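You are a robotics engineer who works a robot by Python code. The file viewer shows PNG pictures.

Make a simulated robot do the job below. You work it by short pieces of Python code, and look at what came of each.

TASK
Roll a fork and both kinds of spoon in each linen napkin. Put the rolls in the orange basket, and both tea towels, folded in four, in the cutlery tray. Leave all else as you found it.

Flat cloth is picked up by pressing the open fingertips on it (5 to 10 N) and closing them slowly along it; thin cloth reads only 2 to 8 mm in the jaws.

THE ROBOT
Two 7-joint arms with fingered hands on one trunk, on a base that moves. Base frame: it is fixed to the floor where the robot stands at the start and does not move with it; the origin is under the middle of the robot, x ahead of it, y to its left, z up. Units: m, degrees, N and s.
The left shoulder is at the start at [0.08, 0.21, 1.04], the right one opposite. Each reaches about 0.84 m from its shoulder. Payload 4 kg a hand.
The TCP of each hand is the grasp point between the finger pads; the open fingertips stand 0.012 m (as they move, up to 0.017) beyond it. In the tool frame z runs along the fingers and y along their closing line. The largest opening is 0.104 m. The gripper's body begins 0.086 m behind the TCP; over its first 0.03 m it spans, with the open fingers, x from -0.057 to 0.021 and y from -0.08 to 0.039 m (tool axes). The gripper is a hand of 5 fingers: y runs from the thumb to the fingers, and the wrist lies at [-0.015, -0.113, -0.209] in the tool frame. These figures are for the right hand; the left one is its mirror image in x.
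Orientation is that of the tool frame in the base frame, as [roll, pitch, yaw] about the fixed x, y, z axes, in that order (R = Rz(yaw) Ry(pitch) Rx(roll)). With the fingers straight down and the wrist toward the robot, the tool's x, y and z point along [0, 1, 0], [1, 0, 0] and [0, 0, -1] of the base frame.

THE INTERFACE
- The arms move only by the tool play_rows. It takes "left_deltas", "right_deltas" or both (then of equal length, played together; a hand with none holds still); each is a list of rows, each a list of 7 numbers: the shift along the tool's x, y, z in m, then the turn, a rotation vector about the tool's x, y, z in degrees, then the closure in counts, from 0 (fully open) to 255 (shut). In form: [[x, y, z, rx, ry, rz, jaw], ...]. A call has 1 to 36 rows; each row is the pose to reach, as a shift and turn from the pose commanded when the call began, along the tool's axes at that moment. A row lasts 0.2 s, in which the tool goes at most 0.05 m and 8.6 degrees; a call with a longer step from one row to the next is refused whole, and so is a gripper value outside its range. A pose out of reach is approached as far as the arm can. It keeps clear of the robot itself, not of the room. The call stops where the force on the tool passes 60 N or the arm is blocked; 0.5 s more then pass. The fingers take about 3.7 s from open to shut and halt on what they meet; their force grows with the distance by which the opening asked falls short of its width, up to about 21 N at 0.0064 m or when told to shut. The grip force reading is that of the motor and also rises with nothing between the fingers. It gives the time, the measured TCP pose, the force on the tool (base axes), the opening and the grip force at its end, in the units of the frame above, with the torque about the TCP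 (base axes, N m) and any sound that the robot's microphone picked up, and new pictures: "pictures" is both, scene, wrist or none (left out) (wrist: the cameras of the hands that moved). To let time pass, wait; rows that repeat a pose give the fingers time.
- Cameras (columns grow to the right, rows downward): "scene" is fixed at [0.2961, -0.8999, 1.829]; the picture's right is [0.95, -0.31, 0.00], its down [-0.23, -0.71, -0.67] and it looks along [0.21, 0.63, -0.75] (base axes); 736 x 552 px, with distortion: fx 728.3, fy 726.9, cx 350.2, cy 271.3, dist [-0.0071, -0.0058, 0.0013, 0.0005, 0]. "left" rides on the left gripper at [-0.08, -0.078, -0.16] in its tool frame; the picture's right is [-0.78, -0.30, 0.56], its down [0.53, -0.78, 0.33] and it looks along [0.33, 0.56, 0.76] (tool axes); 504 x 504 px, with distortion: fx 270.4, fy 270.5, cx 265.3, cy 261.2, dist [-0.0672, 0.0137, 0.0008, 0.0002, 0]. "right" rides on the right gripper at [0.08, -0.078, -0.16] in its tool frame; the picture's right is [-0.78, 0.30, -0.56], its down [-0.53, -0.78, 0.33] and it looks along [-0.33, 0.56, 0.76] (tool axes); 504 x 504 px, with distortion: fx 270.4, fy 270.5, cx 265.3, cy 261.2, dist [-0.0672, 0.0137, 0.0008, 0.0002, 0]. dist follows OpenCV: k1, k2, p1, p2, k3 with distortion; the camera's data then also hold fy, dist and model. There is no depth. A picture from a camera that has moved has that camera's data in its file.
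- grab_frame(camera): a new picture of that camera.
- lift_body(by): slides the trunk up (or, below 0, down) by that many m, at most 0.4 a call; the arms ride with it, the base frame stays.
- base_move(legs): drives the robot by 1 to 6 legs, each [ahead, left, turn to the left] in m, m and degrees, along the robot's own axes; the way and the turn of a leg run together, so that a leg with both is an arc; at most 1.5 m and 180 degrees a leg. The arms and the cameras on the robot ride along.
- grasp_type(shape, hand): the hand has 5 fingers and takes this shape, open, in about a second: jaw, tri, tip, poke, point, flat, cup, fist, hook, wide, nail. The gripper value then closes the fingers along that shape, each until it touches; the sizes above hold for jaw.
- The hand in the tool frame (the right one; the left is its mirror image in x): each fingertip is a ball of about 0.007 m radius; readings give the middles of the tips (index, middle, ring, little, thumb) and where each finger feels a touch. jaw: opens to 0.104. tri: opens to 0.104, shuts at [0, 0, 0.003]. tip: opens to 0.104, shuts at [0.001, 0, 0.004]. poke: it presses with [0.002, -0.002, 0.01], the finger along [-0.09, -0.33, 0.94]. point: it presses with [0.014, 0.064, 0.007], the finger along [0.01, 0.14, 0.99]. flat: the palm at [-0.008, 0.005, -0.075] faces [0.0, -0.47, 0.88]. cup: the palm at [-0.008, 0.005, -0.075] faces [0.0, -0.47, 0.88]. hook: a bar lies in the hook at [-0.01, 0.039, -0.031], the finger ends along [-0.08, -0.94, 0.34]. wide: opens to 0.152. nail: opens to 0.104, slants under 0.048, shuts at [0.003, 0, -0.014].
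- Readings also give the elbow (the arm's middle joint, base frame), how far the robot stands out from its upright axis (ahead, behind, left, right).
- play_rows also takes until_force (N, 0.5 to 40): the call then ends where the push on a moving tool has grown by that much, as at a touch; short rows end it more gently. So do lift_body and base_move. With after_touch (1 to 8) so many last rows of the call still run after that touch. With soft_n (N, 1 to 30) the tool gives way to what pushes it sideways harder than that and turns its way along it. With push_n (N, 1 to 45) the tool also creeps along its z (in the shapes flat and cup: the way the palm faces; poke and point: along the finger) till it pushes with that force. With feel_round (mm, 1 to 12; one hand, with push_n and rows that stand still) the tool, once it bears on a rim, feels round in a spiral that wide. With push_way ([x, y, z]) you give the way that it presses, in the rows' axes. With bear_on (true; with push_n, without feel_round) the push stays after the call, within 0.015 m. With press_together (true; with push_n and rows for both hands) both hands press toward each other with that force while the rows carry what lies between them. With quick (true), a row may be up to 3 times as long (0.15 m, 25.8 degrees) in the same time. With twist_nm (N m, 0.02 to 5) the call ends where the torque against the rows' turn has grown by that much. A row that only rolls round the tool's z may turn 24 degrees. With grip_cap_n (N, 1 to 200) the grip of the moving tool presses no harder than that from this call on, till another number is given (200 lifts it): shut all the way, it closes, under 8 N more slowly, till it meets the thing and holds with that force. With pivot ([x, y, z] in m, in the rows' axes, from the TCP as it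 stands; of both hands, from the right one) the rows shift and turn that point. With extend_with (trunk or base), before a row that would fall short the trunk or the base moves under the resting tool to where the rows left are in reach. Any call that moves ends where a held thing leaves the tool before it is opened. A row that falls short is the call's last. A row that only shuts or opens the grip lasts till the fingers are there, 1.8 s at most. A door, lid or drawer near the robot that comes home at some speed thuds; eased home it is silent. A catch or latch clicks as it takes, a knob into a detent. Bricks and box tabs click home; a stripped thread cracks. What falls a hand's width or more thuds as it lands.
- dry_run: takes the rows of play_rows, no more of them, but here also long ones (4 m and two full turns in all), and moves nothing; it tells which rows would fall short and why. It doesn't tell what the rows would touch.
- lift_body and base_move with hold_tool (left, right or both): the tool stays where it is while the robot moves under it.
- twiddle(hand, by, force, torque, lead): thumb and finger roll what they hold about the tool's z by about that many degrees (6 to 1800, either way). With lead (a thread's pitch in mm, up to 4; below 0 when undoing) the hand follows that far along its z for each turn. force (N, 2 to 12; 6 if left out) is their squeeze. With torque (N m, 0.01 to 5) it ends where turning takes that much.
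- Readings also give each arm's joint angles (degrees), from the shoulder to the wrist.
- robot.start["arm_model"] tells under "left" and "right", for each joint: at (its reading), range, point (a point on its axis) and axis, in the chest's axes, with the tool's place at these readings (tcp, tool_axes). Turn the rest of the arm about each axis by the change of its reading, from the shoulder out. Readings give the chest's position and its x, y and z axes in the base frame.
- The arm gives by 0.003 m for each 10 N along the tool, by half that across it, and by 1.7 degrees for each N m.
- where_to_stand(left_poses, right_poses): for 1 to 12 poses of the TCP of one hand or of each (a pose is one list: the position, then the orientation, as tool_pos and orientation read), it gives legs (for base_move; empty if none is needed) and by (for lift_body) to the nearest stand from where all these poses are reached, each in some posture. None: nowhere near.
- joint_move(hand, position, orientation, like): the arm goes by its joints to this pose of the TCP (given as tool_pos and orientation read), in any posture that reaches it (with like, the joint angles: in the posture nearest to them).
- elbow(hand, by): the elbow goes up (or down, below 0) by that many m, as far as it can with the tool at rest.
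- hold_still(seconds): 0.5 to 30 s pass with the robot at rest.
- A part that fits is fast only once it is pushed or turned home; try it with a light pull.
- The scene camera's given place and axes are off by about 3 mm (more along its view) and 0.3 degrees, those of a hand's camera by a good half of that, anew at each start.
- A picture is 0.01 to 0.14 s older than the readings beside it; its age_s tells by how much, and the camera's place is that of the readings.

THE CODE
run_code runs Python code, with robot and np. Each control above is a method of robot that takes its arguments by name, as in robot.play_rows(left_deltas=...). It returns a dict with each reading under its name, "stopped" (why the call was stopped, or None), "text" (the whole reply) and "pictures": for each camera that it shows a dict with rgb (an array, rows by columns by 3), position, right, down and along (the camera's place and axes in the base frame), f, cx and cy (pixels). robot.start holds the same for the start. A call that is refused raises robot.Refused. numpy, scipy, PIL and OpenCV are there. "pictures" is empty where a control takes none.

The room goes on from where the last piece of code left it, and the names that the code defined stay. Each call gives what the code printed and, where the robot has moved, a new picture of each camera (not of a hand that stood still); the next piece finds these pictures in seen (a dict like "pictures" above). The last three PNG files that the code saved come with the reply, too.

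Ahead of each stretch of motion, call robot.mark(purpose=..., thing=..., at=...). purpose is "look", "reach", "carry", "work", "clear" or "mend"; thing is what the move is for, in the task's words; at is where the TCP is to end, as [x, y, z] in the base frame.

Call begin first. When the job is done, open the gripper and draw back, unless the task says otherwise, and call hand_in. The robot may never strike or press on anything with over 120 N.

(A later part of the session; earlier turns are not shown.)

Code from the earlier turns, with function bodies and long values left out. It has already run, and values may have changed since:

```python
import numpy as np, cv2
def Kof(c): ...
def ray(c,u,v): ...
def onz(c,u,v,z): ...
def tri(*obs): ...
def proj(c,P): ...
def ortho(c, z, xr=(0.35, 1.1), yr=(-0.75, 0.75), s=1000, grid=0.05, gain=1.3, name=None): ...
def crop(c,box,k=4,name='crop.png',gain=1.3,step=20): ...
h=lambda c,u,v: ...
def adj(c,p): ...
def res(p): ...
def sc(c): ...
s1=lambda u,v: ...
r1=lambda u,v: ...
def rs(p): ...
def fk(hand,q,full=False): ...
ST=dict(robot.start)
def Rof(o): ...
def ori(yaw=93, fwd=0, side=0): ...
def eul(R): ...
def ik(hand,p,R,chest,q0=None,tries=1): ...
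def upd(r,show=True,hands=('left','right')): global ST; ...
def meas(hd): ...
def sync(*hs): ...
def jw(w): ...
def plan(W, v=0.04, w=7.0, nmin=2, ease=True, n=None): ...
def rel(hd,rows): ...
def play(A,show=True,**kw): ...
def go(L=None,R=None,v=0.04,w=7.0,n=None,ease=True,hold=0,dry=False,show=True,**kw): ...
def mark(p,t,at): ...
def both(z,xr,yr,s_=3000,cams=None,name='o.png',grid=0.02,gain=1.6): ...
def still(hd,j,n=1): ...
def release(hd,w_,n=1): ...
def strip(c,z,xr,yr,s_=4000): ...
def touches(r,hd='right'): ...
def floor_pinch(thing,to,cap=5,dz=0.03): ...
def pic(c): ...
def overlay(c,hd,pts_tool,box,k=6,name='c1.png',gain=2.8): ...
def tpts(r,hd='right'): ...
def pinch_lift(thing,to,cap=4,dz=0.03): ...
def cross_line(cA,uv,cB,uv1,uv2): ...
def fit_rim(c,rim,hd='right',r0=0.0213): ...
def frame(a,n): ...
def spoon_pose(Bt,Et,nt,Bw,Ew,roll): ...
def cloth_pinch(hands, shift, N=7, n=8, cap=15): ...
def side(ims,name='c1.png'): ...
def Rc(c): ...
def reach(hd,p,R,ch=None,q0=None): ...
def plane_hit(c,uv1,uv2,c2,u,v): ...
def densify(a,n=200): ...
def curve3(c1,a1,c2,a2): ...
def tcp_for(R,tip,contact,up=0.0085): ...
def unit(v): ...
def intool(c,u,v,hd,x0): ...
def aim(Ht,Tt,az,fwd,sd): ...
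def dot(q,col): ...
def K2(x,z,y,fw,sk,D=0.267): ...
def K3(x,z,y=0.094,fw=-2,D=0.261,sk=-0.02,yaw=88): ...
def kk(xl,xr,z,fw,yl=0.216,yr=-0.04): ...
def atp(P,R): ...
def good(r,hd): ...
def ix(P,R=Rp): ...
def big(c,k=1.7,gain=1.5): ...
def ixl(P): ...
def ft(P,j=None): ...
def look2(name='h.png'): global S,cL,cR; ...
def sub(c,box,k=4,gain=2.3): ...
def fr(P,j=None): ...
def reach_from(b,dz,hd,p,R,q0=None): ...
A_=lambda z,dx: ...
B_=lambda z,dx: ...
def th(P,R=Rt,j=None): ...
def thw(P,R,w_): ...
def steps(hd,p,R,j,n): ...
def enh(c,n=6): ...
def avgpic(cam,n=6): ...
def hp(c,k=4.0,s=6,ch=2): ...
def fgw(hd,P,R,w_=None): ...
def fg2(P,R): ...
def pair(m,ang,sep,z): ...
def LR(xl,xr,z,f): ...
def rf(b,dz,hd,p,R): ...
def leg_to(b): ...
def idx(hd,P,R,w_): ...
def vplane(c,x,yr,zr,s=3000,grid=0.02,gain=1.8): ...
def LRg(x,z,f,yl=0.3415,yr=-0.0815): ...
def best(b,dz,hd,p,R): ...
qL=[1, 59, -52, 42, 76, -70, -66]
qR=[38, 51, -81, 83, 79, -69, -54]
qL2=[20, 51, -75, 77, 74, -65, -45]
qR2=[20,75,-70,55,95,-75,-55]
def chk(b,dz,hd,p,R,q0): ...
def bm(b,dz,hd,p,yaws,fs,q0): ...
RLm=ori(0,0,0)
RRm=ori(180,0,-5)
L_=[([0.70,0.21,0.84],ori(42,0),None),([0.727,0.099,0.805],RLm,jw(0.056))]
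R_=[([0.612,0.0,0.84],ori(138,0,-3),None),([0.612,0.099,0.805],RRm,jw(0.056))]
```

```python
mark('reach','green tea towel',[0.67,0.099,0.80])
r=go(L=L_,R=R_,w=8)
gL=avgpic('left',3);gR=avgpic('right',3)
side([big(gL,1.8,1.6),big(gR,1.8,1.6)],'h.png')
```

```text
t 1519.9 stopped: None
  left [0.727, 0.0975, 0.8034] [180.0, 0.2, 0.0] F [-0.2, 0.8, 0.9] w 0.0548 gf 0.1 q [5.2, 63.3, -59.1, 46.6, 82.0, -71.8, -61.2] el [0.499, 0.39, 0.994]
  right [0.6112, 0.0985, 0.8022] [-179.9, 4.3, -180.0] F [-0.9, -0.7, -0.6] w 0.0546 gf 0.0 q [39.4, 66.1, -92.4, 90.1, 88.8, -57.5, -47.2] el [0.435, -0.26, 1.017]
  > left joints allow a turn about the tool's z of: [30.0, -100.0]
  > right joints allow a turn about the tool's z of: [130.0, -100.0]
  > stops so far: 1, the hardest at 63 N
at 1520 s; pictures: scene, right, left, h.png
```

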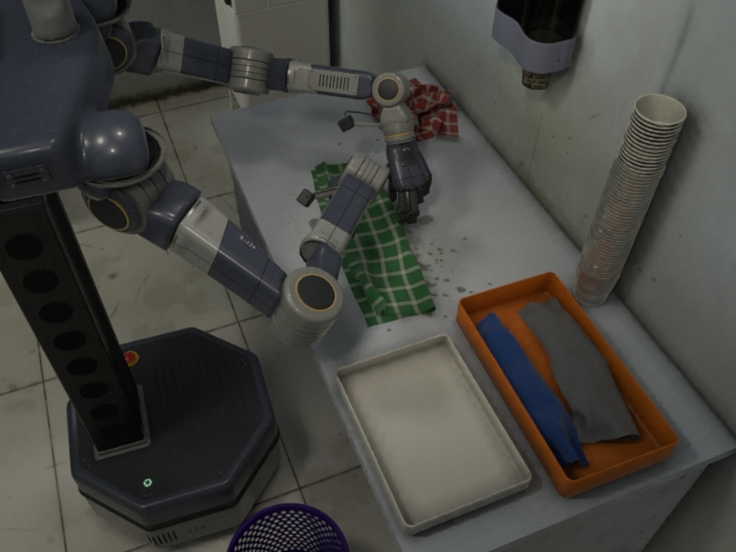

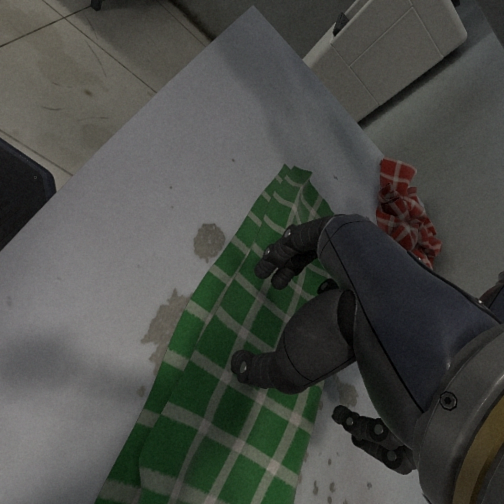

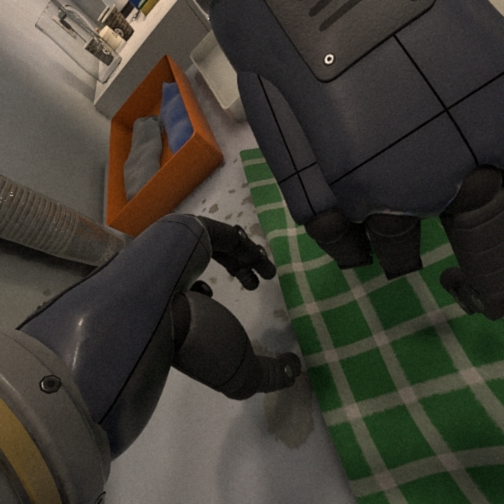

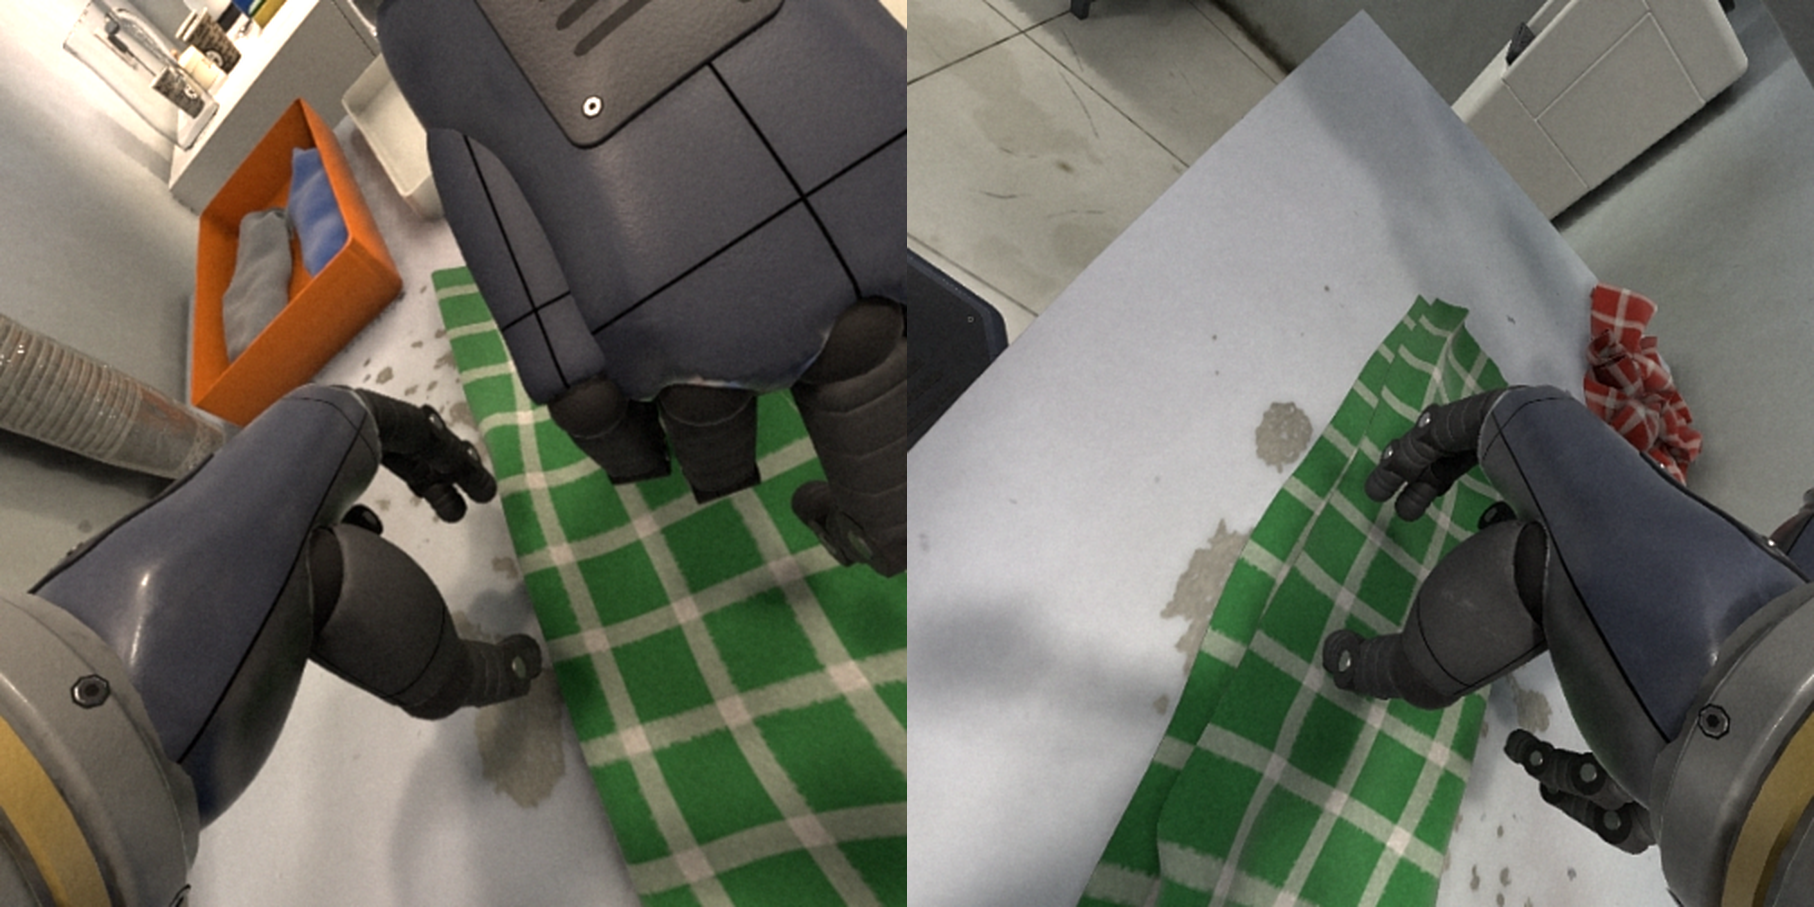

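```python
side([ortho(gL,0.76,(0.56,0.77),(0.0,0.2),4200,0.02,1.8),ortho(gR,0.757,(0.56,0.77),(0.0,0.2),4200,0.02,1.8)],'o.png')
print(tri((gL,290,290),(gR,300,455)) )
```

```text
(array([0.7484, 0.0351, 0.7208]), [0.0131, 0.0131])
at 1520 s; pictures: o.png
```

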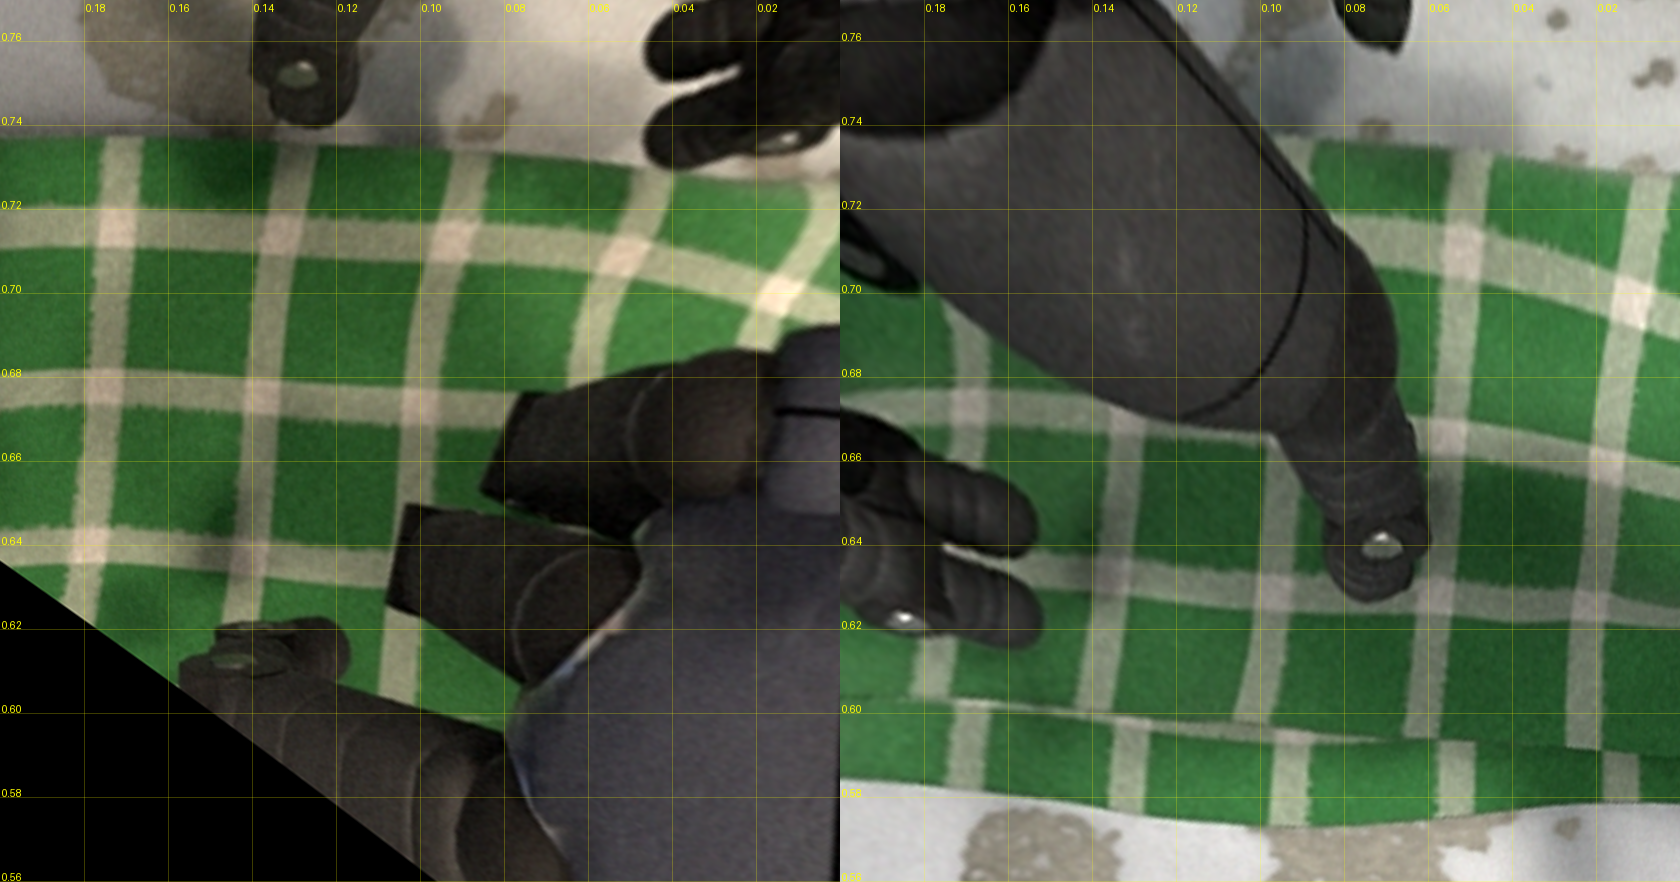

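```python
mark('work','green tea towel',[0.666,0.097,0.765])
r=go(L=[([0.7215,0.0965,0.770],RLm,None)],R=[([0.609,0.0975,0.770],RRm,None)],v=0.012)
r=cloth_pinch(['left','right'],[0,0,0],N=8,n=12,cap=18)
print(good(r,'left'),good(r,'right'))
gL=avgpic('left',3);gR=avgpic('right',3)
side([big(gL,1.8,1.6),big(gR,1.8,1.6)],'h.png')
```

```text
t 1521.2 stopped: None
  left [0.7216, 0.0957, 0.7684] [180.0, 0.2, 0.1] F [-1.4, 0.4, 1.9] w 0.0548 gf 0.1 q [4.3, 59.9, -59.1, 44.5, 80.9, -68.6, -64.1] el [0.49, 0.386, 0.98]
  right [0.6076, 0.0969, 0.7676] [-179.9, 4.3, -180.0] F [-1.3, -0.1, -0.2] w 0.0546 gf 0.0 q [40.1, 62.5, -95.8, 87.8, 86.9, -54.2, -50.3] el [0.426, -0.258, 1.002]
  > left joints allow a turn about the tool's z of: [30.0, -100.0]
  > right joints allow a turn about the tool's z of: [140.0, -90.0]
  > stops so far: 1, the hardest at 63 N
t 1522.3 stopped: None
  left [0.7216, 0.0951, 0.7628] [179.9, 0.1, 0.1] F [-1.5, 0.0, 4.0] w 0.055 gf 0.0 q [3.8, 59.6, -58.9, 43.2, 81.0, -68.0, -65.2] el [0.49, 0.383, 0.978]
  right [0.6081, 0.0975, 0.7632] [179.8, 4.4, 179.9] F [-1.6, -1.5, 7.8] w 0.0552 gf 0.1 q [40.0, 61.7, -95.8, 86.9, 86.9, -53.8, -51.3] el [0.425, -0.256, 0.999]
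  > left_mean force: [-1.44, -0.14, 2.02]
  > right_mean force: [-1.31, -0.46, 4.9]
  > left joints allow a turn about the tool's z of: [30.0, -100.0]
  > right joints allow a turn about the tool's z of: [150.0, -90.0]
  > stops so far: 1, the hardest at 63 N
t 1528.8 stopped: None
  left [0.7217, 0.0934, 0.762] [179.6, 0.2, 0.1] F [-1.7, -2.3, 8.1] w 0.0059 gf 17.8 q [3.5, 59.5, -58.6, 42.9, 81.1, -67.9, -65.4] el [0.489, 0.382, 0.978]
  right [0.6091, 0.0965, 0.763] [179.9, 4.4, 179.9] F [-0.2, -0.6, 6.7] w 0.0073 gf 17.6 q [40.0, 61.6, -95.6, 86.7, 86.8, -54.0, -51.4] el [0.425, -0.256, 0.998]
  > left_mean force: [-1.72, -1.92, 7.94]
  > right_mean force: [-0.77, 0.32, 7.87]
  > left joints allow a turn about the tool's z of: [30.0, -100.0]
  > right joints allow a turn about the tool's z of: [150.0, -100.0]
  > stops so far: 1, the hardest at 63 N
left [[-0.0097, 0.009, 0.0033], [0.0091, 0.008, 0.0017], [0.0246, -0.0056, -0.0649], [0.0367, -0.0049, -0.0704], [-0.0001, -0.0077, 0.0006]]
right [[0.0083, 0.0092, 0.0028], [-0.0105, 0.0089, 0.0019], [-0.0255, -0.0049, -0.0649], [-0.0375, -0.0054, -0.0703], [0.0008, -0.0048, 0.0008]]
(0.0182, 0.0195) (0.016, 0.016)
at 1529 s; pictures: scene, right, left, h.png
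```

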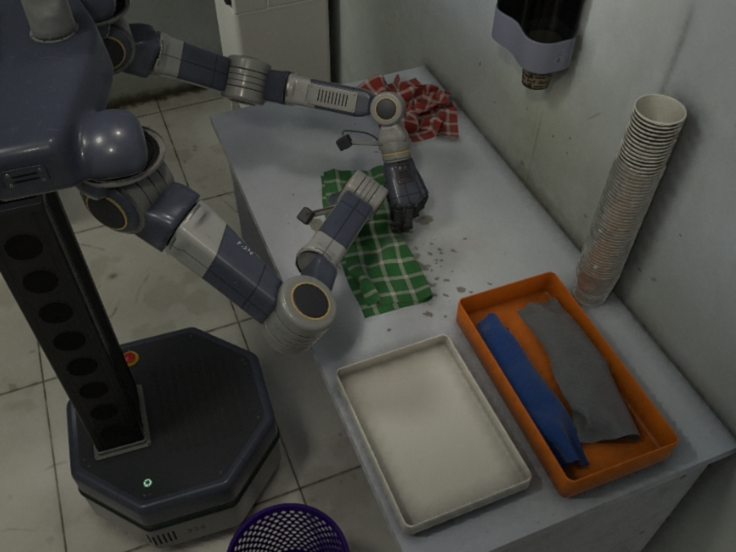

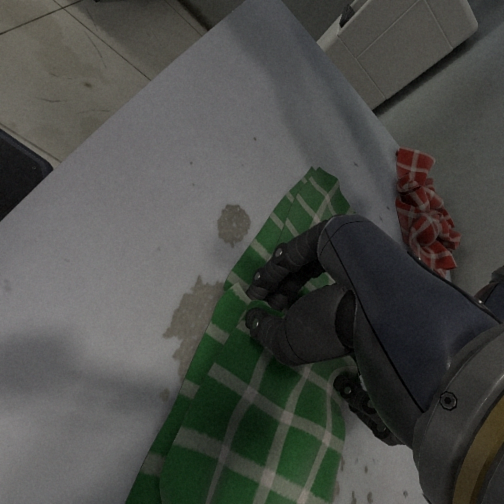

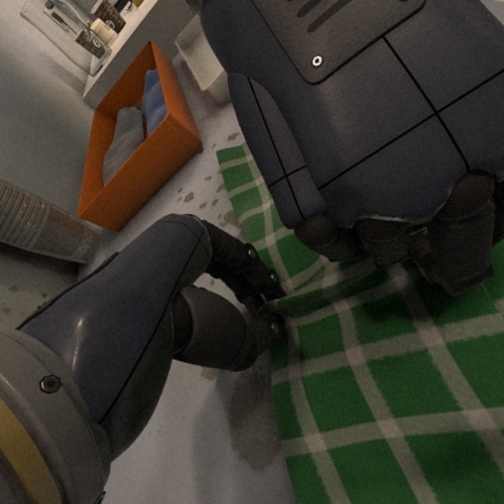

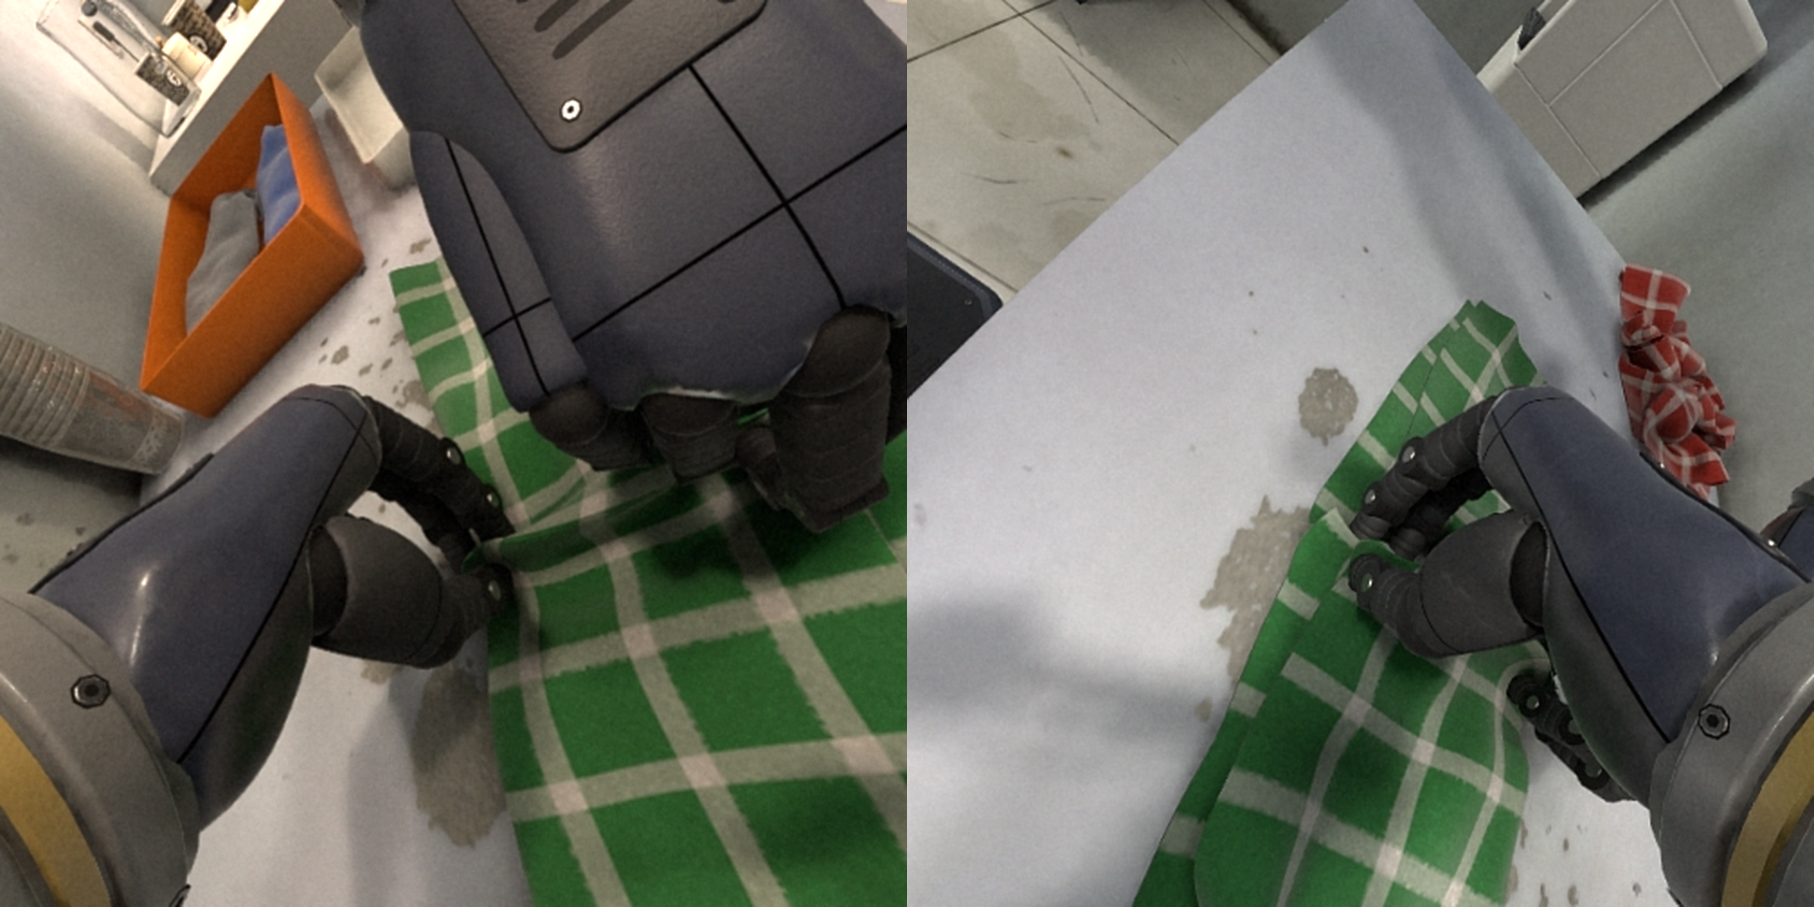

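```python
mark('work','green tea towel',[0.666,0.096,0.805])
sync()
r=go(L=[([0.7215,0.0955,0.807],RLm,None)],R=[([0.609,0.0965,0.808],RRm,None)],v=0.009,hold=1)
print(good(r,'left'),good(r,'right'))
gL=avgpic('left',3);gR=avgpic('right',5)
side([big(gL,1.8,1.6),sub(gR,(120,170,400,470),3,1.9)],'h.png')
```

```text
t 1531.0 stopped: None
  left [0.7211, 0.0977, 0.8032] [-179.5, 0.1, 0.1] F [-2.5, -1.0, 0.2] w 0.004 gf 17.8 q [5.6, 62.0, -58.1, 48.9, 79.6, -72.3, -59.7] el [0.495, 0.392, 0.989]
  right [0.608, 0.0968, 0.8044] [-179.8, 4.7, -180.0] F [0.0, 0.2, -1.2] w 0.0064 gf 18.1 q [40.2, 65.4, -92.2, 91.4, 87.3, -57.9, -46.5] el [0.431, -0.262, 1.015]
  > left joints allow a turn about the tool's z of: [30.0, -100.0]
  > right joints allow a turn about the tool's z of: [130.0, -100.0]
  > stops so far: 1, the hardest at 63 N
(0.0154, 0.0164) (0.0153, 0.0153)
at 1531 s; pictures: scene, right, left, h.png
```

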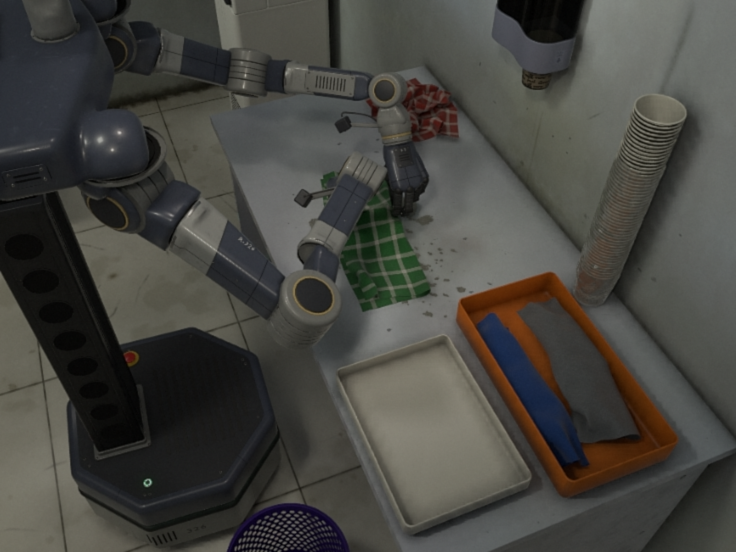

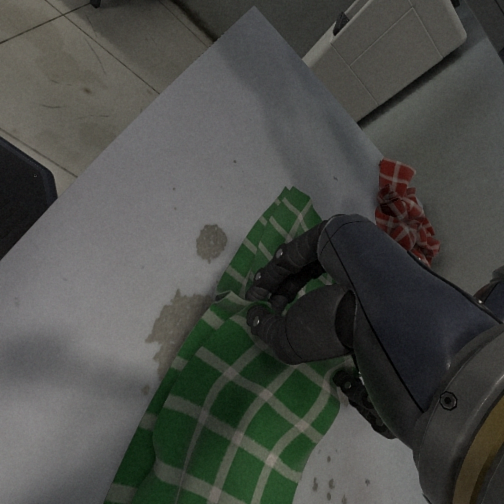

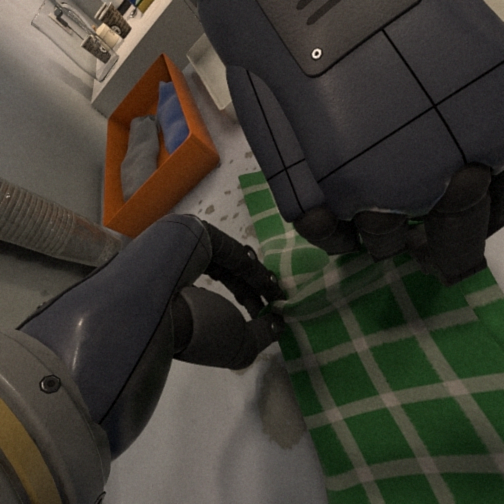

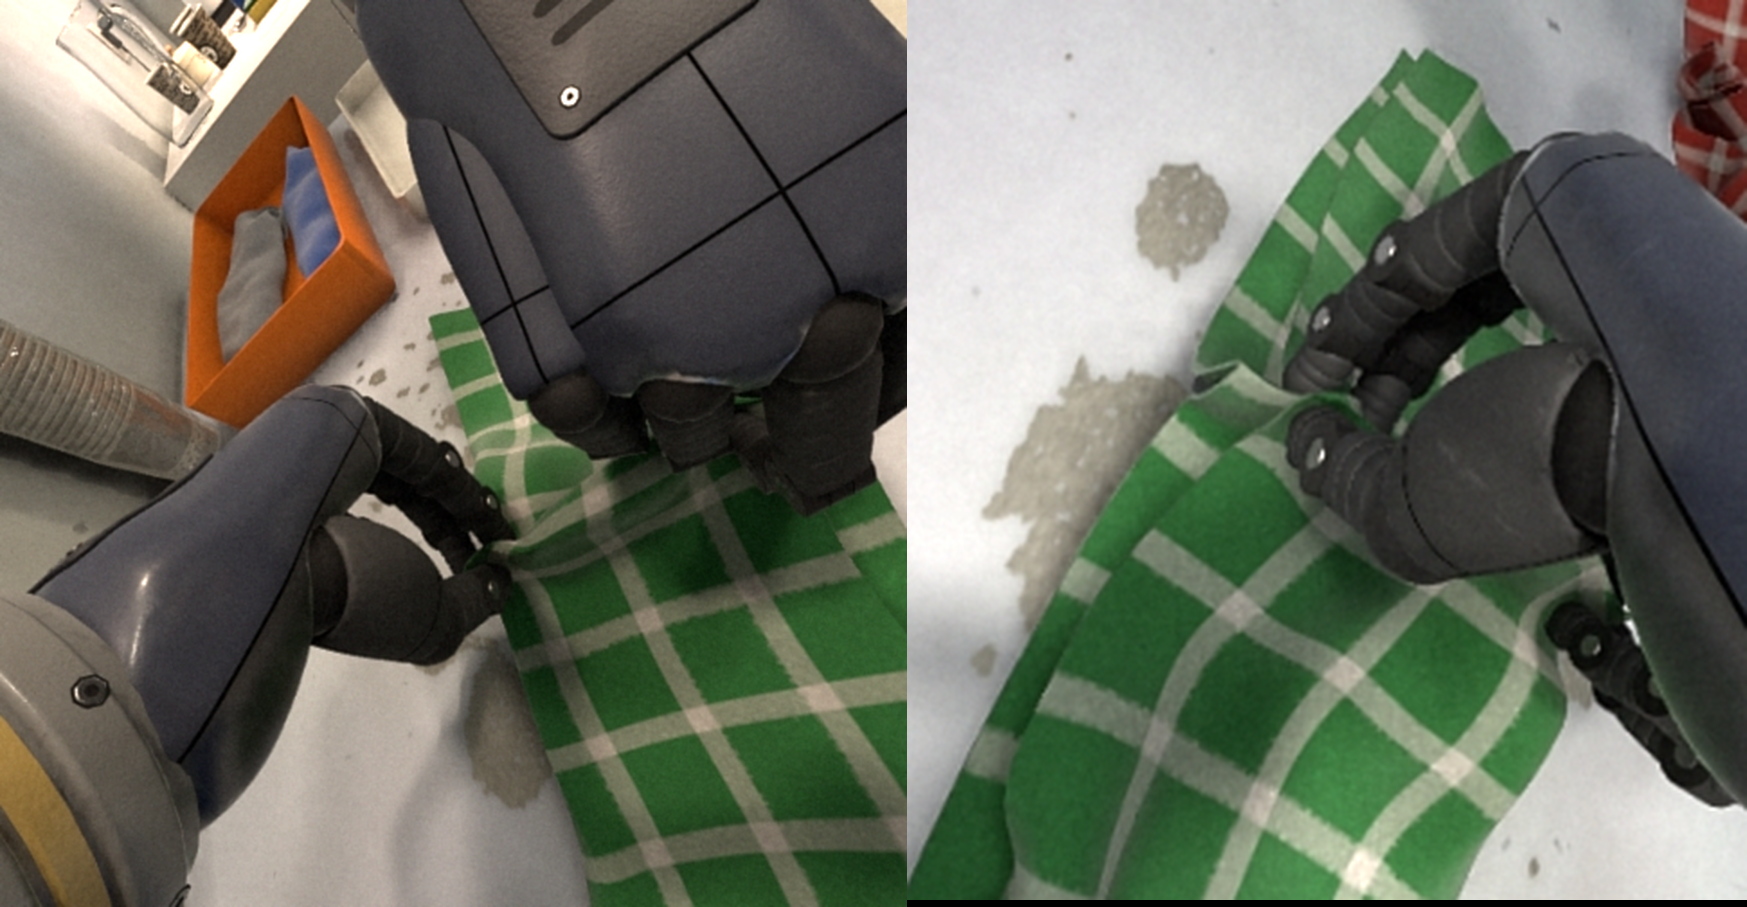

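```python
mark('work','green tea towel',[0.666,0.096,0.99])
L_=[([0.7215,0.0965,0.99],RLm,None)];R_=[([0.609,0.0965,0.99],RRm,None)]
d=go(L=L_,R=R_,dry=True)
if 'every row' in d['text']:
    r=go(L=L_,R=R_,v=0.016,hold=2)
    print(good(r,'left'),good(r,'right'))
    gL=avgpic('left',3);gR=avgpic('right',5);gS=avgpic('scene',5)
    side([big(gL,1.8,1.6),big(gR,1.8,1.6)],'h.png')
    sub(gS,(280,60,480,300),5,1.7).save('s.png')
```

```text
7 rows; every row is in reach
left fingertips at the last pose, as now bent (base frame): [[0.713, 0.089, 0.983], [0.73, 0.09, 0.983], [0.746, 0.102, 1.051], [0.758, 0.102, 1.056], [0.721, 0.103, 0.984]]
right fingertips at the last pose, as now bent (base frame): [[0.6, 0.108, 0.982], [0.618, 0.106, 0.984], [0.627, 0.093, 1.052], [0.639, 0.092, 1.058], [0.606, 0.095, 0.984]]
t 1534.2 stopped: None
  left [0.7213, 0.0966, 0.9862] [-179.5, 0.1, 0.1] F [-2.4, -0.6, 0.1] w 0.004 gf 18.1 q [5.2, 79.8, -52.0, 53.3, 84.9, -87.9, -46.6] el [0.528, 0.391, 1.074]
  right [0.6085, 0.098, 0.9861] [-179.7, 4.7, -180.0] F [-0.3, 0.7, -2.2] w 0.0064 gf 18.1 q [36.9, 85.5, -73.5, 95.2, 103.2, -73.5, -34.7] el [0.462, -0.265, 1.11]
  > left_mean force: [-2.33, -0.56, 0.15]
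  > right_mean force: [-0.33, 0.46, -2.56]
  > left joints allow a turn about the tool's z of: [40.0, -100.0]
  > right joints allow a turn about the tool's z of: [190.0, -90.0]
  > stops so far: 1, the hardest at 63 N
(0.0154, 0.017) (0.0153, 0.0153)
at 1535 s; pictures: scene, right, left, h.png, s.png
```

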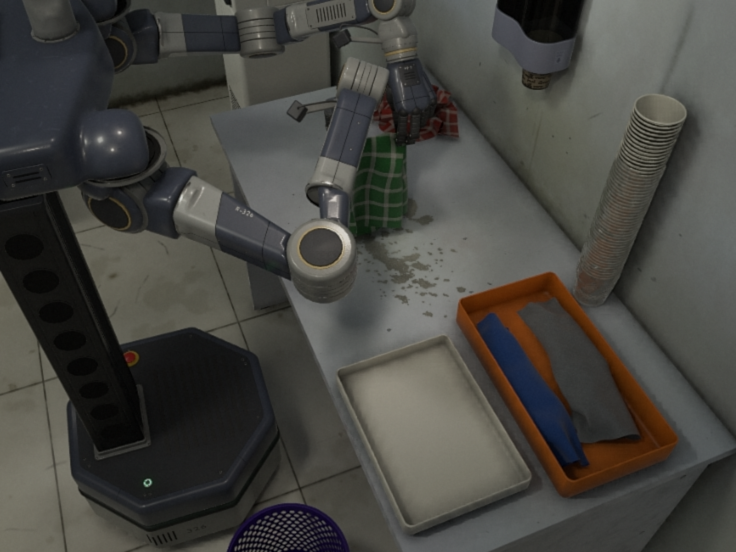

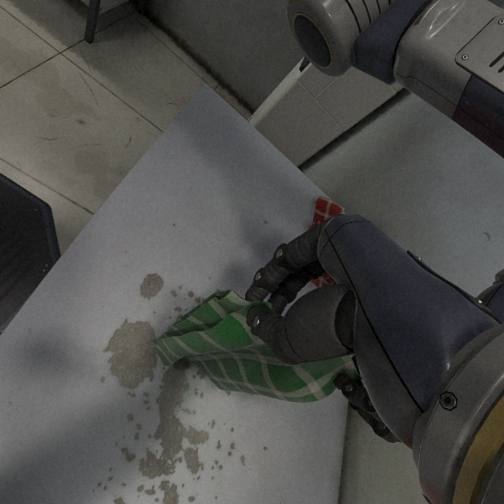

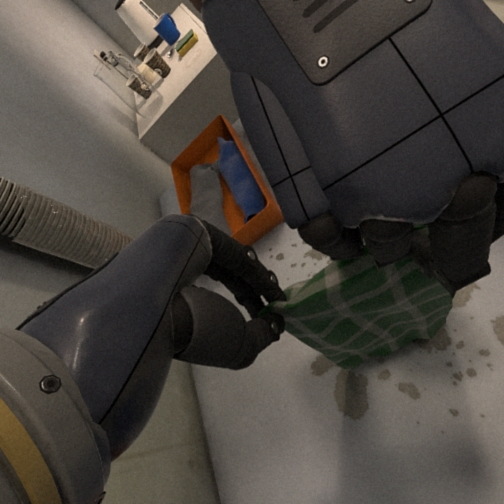

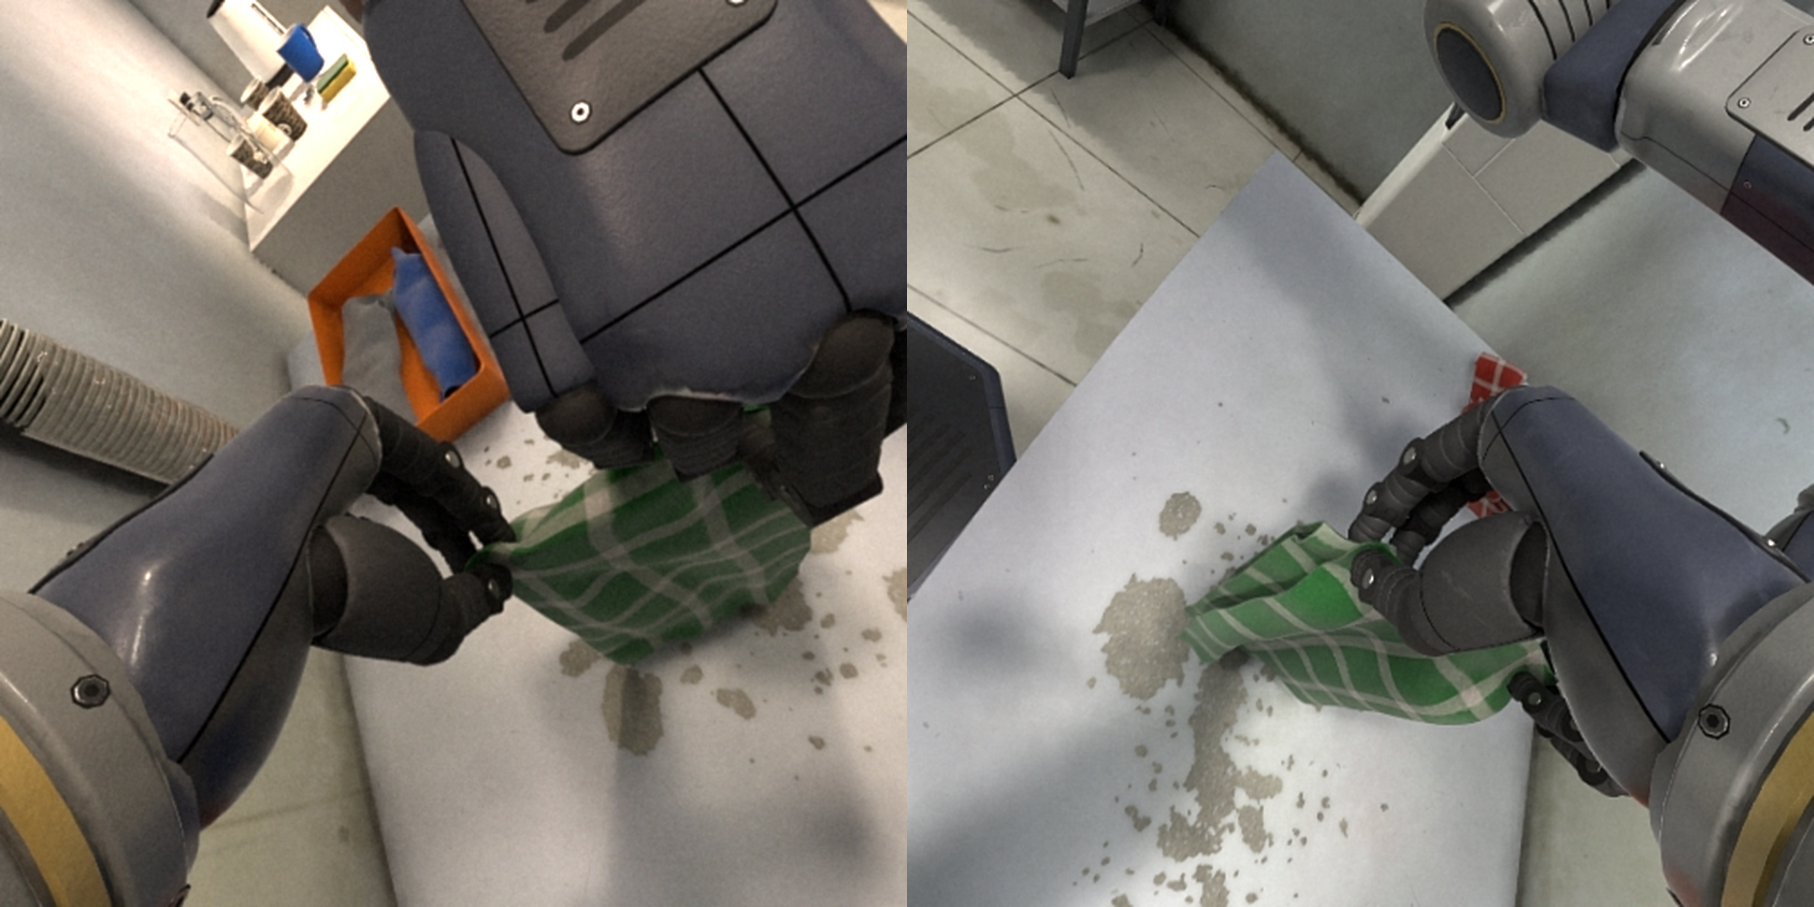

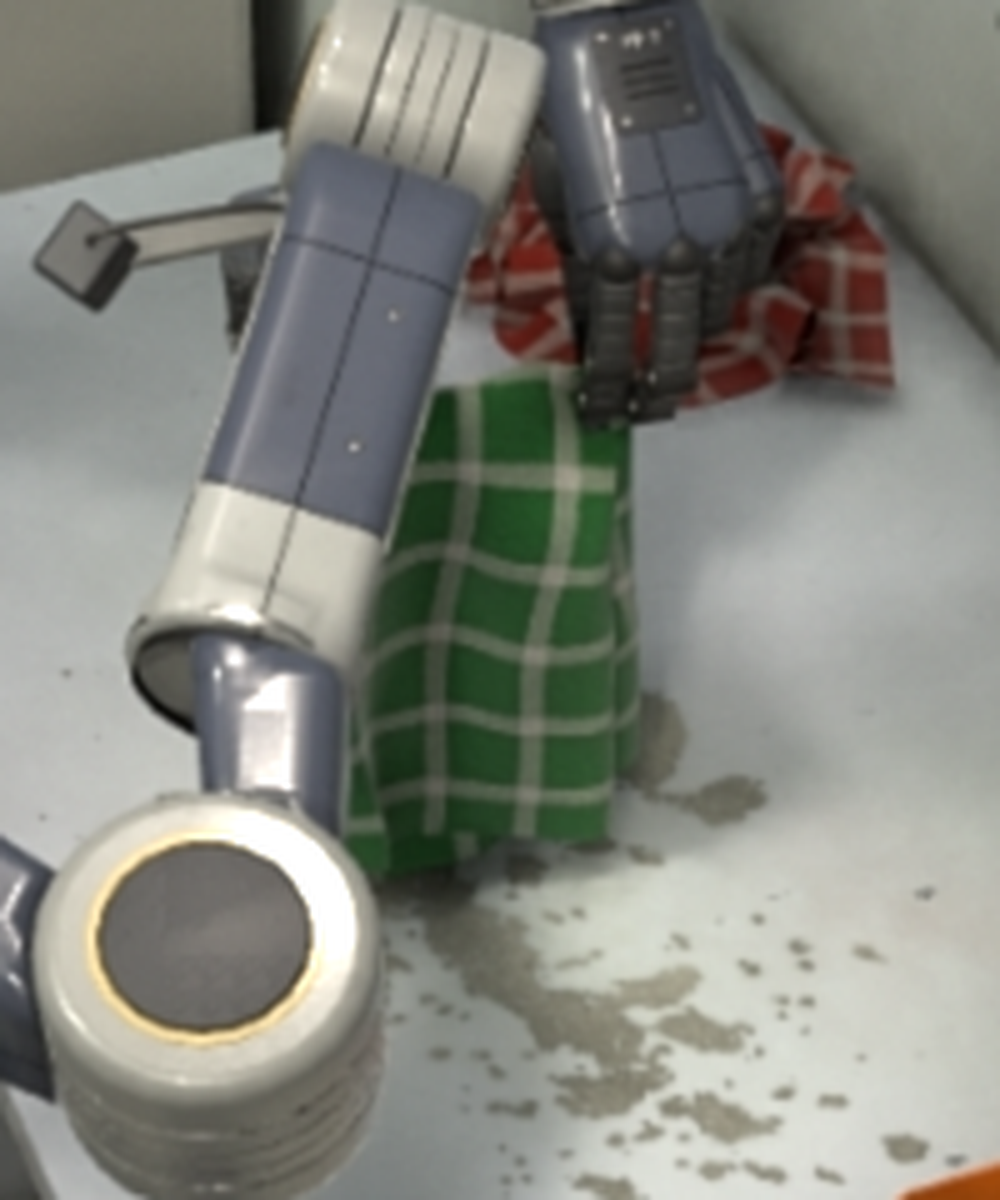

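```python
qL=ST['left_joint angles'];qR=ST['right_joint angles']
for b in [(0.27,0.10,-28),(0.27,0.10,-36),(0.22,0.08,-32)]:
  for dz in (-0.08,-0.16):
    print(b,dz)
    for (y,z) in [(-0.19,0.99),(-0.465,0.78)]:
        print('  ',y,'L',[(f,chk(b,dz,'left',[0.665,y,z],ori(0,f),qL)) for f in (10,20,30)],'R',[(yw,f,chk(b,dz,'right',[0.552,y,z],ori(yw,f,-5),qR)) for yw,f in ((180,0),(180,-12),(168,-12),(180,-22))])
```

```text
(0.27, 0.1, -28) -0.08
   -0.19 L [(10, (0.0, 39)), (20, (0.0, 47)), (30, (0.0, 44))] R [(180, 0, (0.0, 17)), (180, -12, (0.0, 17)), (168, -12, (0.0, 19)), (180, -22, (0.0, 16))]
   -0.465 L [(10, (0.191, 0)), (20, (0.03, 0)), (30, (0.0, 15))] R [(180, 0, (0.0, 9)), (180, -12, (0.0, 19)), (168, -12, (0.0, 22)), (180, -22, (0.0, 25))]
(0.27, 0.1, -28) -0.16
   -0.19 L [(10, (0.0, 29)), (20, (0.0, 36)), (30, (0.0, 44))] R [(180, 0, (0.0, 9)), (180, -12, (0.0, 8)), (168, -12, (0.0, 11)), (180, -22, (0.0, 6))]
   -0.465 L [(10, (0.177, 0)), (20, (0.0, 12)), (30, (0.0, 27))] R [(180, 0, (0.0, 4)), (180, -12, (0.0, 13)), (168, -12, (0.0, 17)), (180, -22, (0.0, 19))]
(0.27, 0.1, -36) -0.08
   -0.19 L [(10, (0.0, 38)), (20, (0.0, 43)), (30, (0.0, 37))] R [(180, 0, (0.0, 17)), (180, -12, (0.0, 16)), (168, -12, (0.0, 19)), (180, -22, (0.0, 15))]
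   -0.465 L [(10, (0.0, 9)), (20, (0.0, 27)), (30, (0.0, 34))] R [(180, 0, (0.0, 7)), (180, -12, (0.0, 18)), (168, -12, (0.0, 22)), (180, -22, (0.0, 24))]
(0.27, 0.1, -36) -0.16
   -0.19 L [(10, (0.0, 29)), (20, (0.0, 36)), (30, (0.0, 42))] R [(180, 0, (0.0, 9)), (180, -12, (0.0, 8)), (168, -12, (0.0, 11)), (180, -22, (0.0, 6))]
   -0.465 L [(10, (0.0, 16)), (20, (0.0, 33)), (30, (0.0, 42))] R [(180, 0, (0.0, 2)), (180, -12, (0.0, 12)), (168, -12, (0.0, 16)), (180, -22, (0.0, 18))]
(0.22, 0.08, -32) -0.08
   -0.19 L [(10, (0.0, 39)), (20, (0.0, 48)), (30, (0.0, 46))] R [(180, 0, (0.0, 18)), (180, -12, (0.0, 17)), (168, -12, (0.0, 20)), (180, -22, (0.0, 16))]
   -0.465 L [(10, (0.163, 0)), (20, (0.0, 12)), (30, (0.0, 23))] R [(180, 0, (0.0, 9)), (180, -12, (0.0, 18)), (168, -12, (0.0, 23)), (180, -22, (0.0, 25))]
(0.22, 0.08, -32) -0.16
   -0.19 L [(10, (0.0, 30)), (20, (0.0, 37)), (30, (0.0, 46))] R [(180, 0, (0.0, 10)), (180, -12, (0.0, 8)), (168, -12, (0.0, 11)), (180, -22, (0.0, 7))]
   -0.465 L [(10, (0.059, 0)), (20, (0.0, 22)), (30, (0.0, 32))] R [(180, 0, (0.0, 3)), (180, -12, (0.0, 12)), (168, -12, (0.0, 17)), (180, -22, (0.0, 18))]
at 1535 s; pictures: none, as the robot has not moved
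```

```python
b=(0.27,0.10,-38)
for dz in (0,-0.04,-0.08):
    print(dz)
    for (y,z,fl,fr) in [(-0.175,1.04,5,0),(-0.175,0.995,5,0),(-0.33,0.90,12,-6),(-0.475,0.78,15,-10),(-0.475,0.78,22,-10),(-0.475,0.86,22,-12)]:
        print('  ',y,z,fl,reach_from(b,dz,'left',[0.665,y,z],ori(0,fl),q0=qL),reach_from(b,dz,'right',[0.552,y,z],ori(177,fr,-5),q0=qR)[:3])
gS=avgpic('scene',6)
print([onz(gS,*uv,0.784).round(3).tolist() for uv in [(337,370),(446,335),(532,481),(408,533)]])
print(ST['stands out'])
```

```text
0
   -0.175 1.04 5 ([33, 86, -65, 100, 81, -74, 13], np.float64(0.0), 38, [0.48, 0.53, 1.11]) ([32, 88, -65, 91, 120, -94, -60], np.float64(0.0), 21)
   -0.175 0.995 5 ([35, 80, -70, 102, 75, -71, 12], np.float64(0.0), 44, [0.47, 0.54, 1.08]) ([34, 84, -70, 93, 116, -90, -63], np.float64(0.0), 25)
   -0.33 0.9 12 ([9, 61, -61, 74, 52, -57, 0], np.float64(0.0), 58, [0.49, 0.41, 0.98]) ([41, 81, -82, 74, 110, -92, -93], np.float64(0.0), 23)
   -0.475 0.78 15 ([-31, 73, -30, 2, 72, -27, -52], np.float64(0.042), 0, [0.49, 0.22, 1.03]) ([30, 72, -75, 31, 93, -94, -128], np.float64(0.0), 21)
   -0.475 0.78 22 ([-26, 64, -30, 13, 73, -24, -53], np.float64(0.0), 11, [0.48, 0.25, 0.99]) ([30, 72, -75, 31, 93, -94, -128], np.float64(0.0), 21)
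   -0.475 0.86 22 ([-18, 66, -45, 30, 62, -32, -25], np.float64(0.0), 28, [0.5, 0.28, 1.0]) ([34, 80, -80, 41, 100, -98, -120], np.float64(0.0), 17)
-0.04
   -0.175 1.04 5 ([32, 91, -61, 97, 85, -78, 13], np.float64(0.0), 33, [0.48, 0.52, 1.13]) ([30, 92, -61, 87, 123, -97, -58], np.float64(0.0), 18)
   -0.175 0.995 5 ([34, 85, -66, 100, 80, -74, 13], np.float64(0.0), 39, [0.48, 0.53, 1.11]) ([32, 88, -66, 91, 120, -93, -61], np.float64(0.0), 22)
   -0.33 0.9 12 ([9, 67, -61, 75, 56, -60, 3], np.float64(0.0), 55, [0.5, 0.41, 1.01]) ([41, 85, -79, 74, 114, -95, -91], np.float64(0.0), 20)
   -0.475 0.78 15 ([-26, 70, -41, 13, 65, -33, -34], np.float64(0.0), 11, [0.49, 0.24, 1.03]) ([32, 76, -78, 35, 97, -97, -124], np.float64(0.0), 18)
   -0.475 0.78 22 ([-21, 64, -41, 24, 66, -28, -35], np.float64(0.0), 22, [0.49, 0.27, 0.99]) ([32, 76, -78, 35, 97, -97, -124], np.float64(0.0), 18)
   -0.475 0.86 22 ([-17, 69, -46, 34, 59, -36, -19], np.float64(0.0), 32, [0.5, 0.29, 1.02]) ([35, 85, -80, 42, 104, -101, -117], np.float64(0.0), 14)
-0.08
   -0.175 1.04 5 ([30, 95, -56, 93, 88, -82, 12], np.float64(0.0), 29, [0.49, 0.52, 1.16]) ([28, 96, -57, 83, 126, -101, -56], np.float64(0.0), 14)
   -0.175 0.995 5 ([32, 90, -61, 97, 85, -78, 13], np.float64(0.0), 34, [0.48, 0.53, 1.13]) ([30, 92, -61, 88, 123, -97, -58], np.float64(0.0), 18)
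   -0.33 0.9 12 ([9, 72, -61, 75, 60, -63, 5], np.float64(0.0), 52, [0.52, 0.41, 1.04]) ([40, 89, -76, 73, 117, -98, -89], np.float64(0.0), 17)
   -0.475 0.78 15 ([-23, 72, -45, 21, 62, -38, -25], np.float64(0.0), 19, [0.5, 0.26, 1.03]) ([33, 80, -79, 38, 101, -99, -121], np.float64(0.0), 16)
   -0.475 0.78 22 ([-18, 66, -45, 30, 62, -32, -25], np.float64(0.0), 28, [0.5, 0.28, 1.0]) ([33, 80, -79, 38, 101, -99, -121], np.float64(0.0), 16)
   -0.475 0.86 22 ([-16, 72, -47, 37, 58, -41, -15], np.float64(0.0), 35, [0.51, 0.29, 1.03]) ([35, 89, -80, 42, 107, -104, -116], np.float64(0.0), 11)
[[0.49, -0.227, 0.784], [0.696, -0.217, 0.784], [0.712, -0.513, 0.784], [0.503, -0.53, 0.784]]
[0.63, 0.27, 0.33, 0.48]
at 1536 s; pictures: none, as the robot has not moved
```

```python
mark('carry','green tea towel',[0.645,-0.245,1.045])
L_=[([0.7215,0.0965,1.05],RLm,None)];R_=[([0.609,0.0965,1.05],RRm,None)]
d=go(L=L_,R=R_,dry=True)
if 'every row' in d['text']:
    r=go(L=L_,R=R_,v=0.018,show=False)
    lg=leg_to((0.268,0.102,-38));print(lg)
    r=robot.base_move(legs=[lg]);upd(r,True);sync()
    print(ST['robot x, y, heading'],ST['chest position'],good(r,'left'),good(r,'right'))
```

```text
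4 rows; every row is in reach
left fingertips at the last pose, as now bent (base frame): [[0.713, 0.088, 1.043], [0.73, 0.09, 1.043], [0.746, 0.101, 1.111], [0.758, 0.101, 1.116], [0.721, 0.103, 1.044]]
right fingertips at the last pose, as now bent (base frame): [[0.6, 0.108, 1.042], [0.618, 0.106, 1.044], [0.627, 0.093, 1.112], [0.639, 0.093, 1.118], [0.606, 0.095, 1.044]]
[0.11664220801808921, 0.0018668981399129622, -37.7]
t 1540.3 stopped: None
  left [0.6892, -0.2712, 1.0458] [-179.5, 0.2, -37.1] F [-2.0, 0.9, 1.6] w 0.0033 gf 18.1 q [3.6, 87.5, -50.5, 49.4, 88.0, -92.2, -44.8] el [0.714, 0.07, 1.113]
  right [0.6003, -0.2017, 1.0456] [-179.7, 4.7, 142.8] F [-0.4, 0.6, -0.9] w 0.0064 gf 17.9 q [35.2, 92.4, -67.3, 91.8, 108.9, -78.9, -32.5] el [0.274, -0.402, 1.143]
  > stops so far: 1, the hardest at 63 N
[0.2642, 0.1063, -37.5] [0.269, 0.1025, 1.1383] (0.0149, 0.0161) (0.0153, 0.0153)
at 1540 s; pictures: scene, right, left
```

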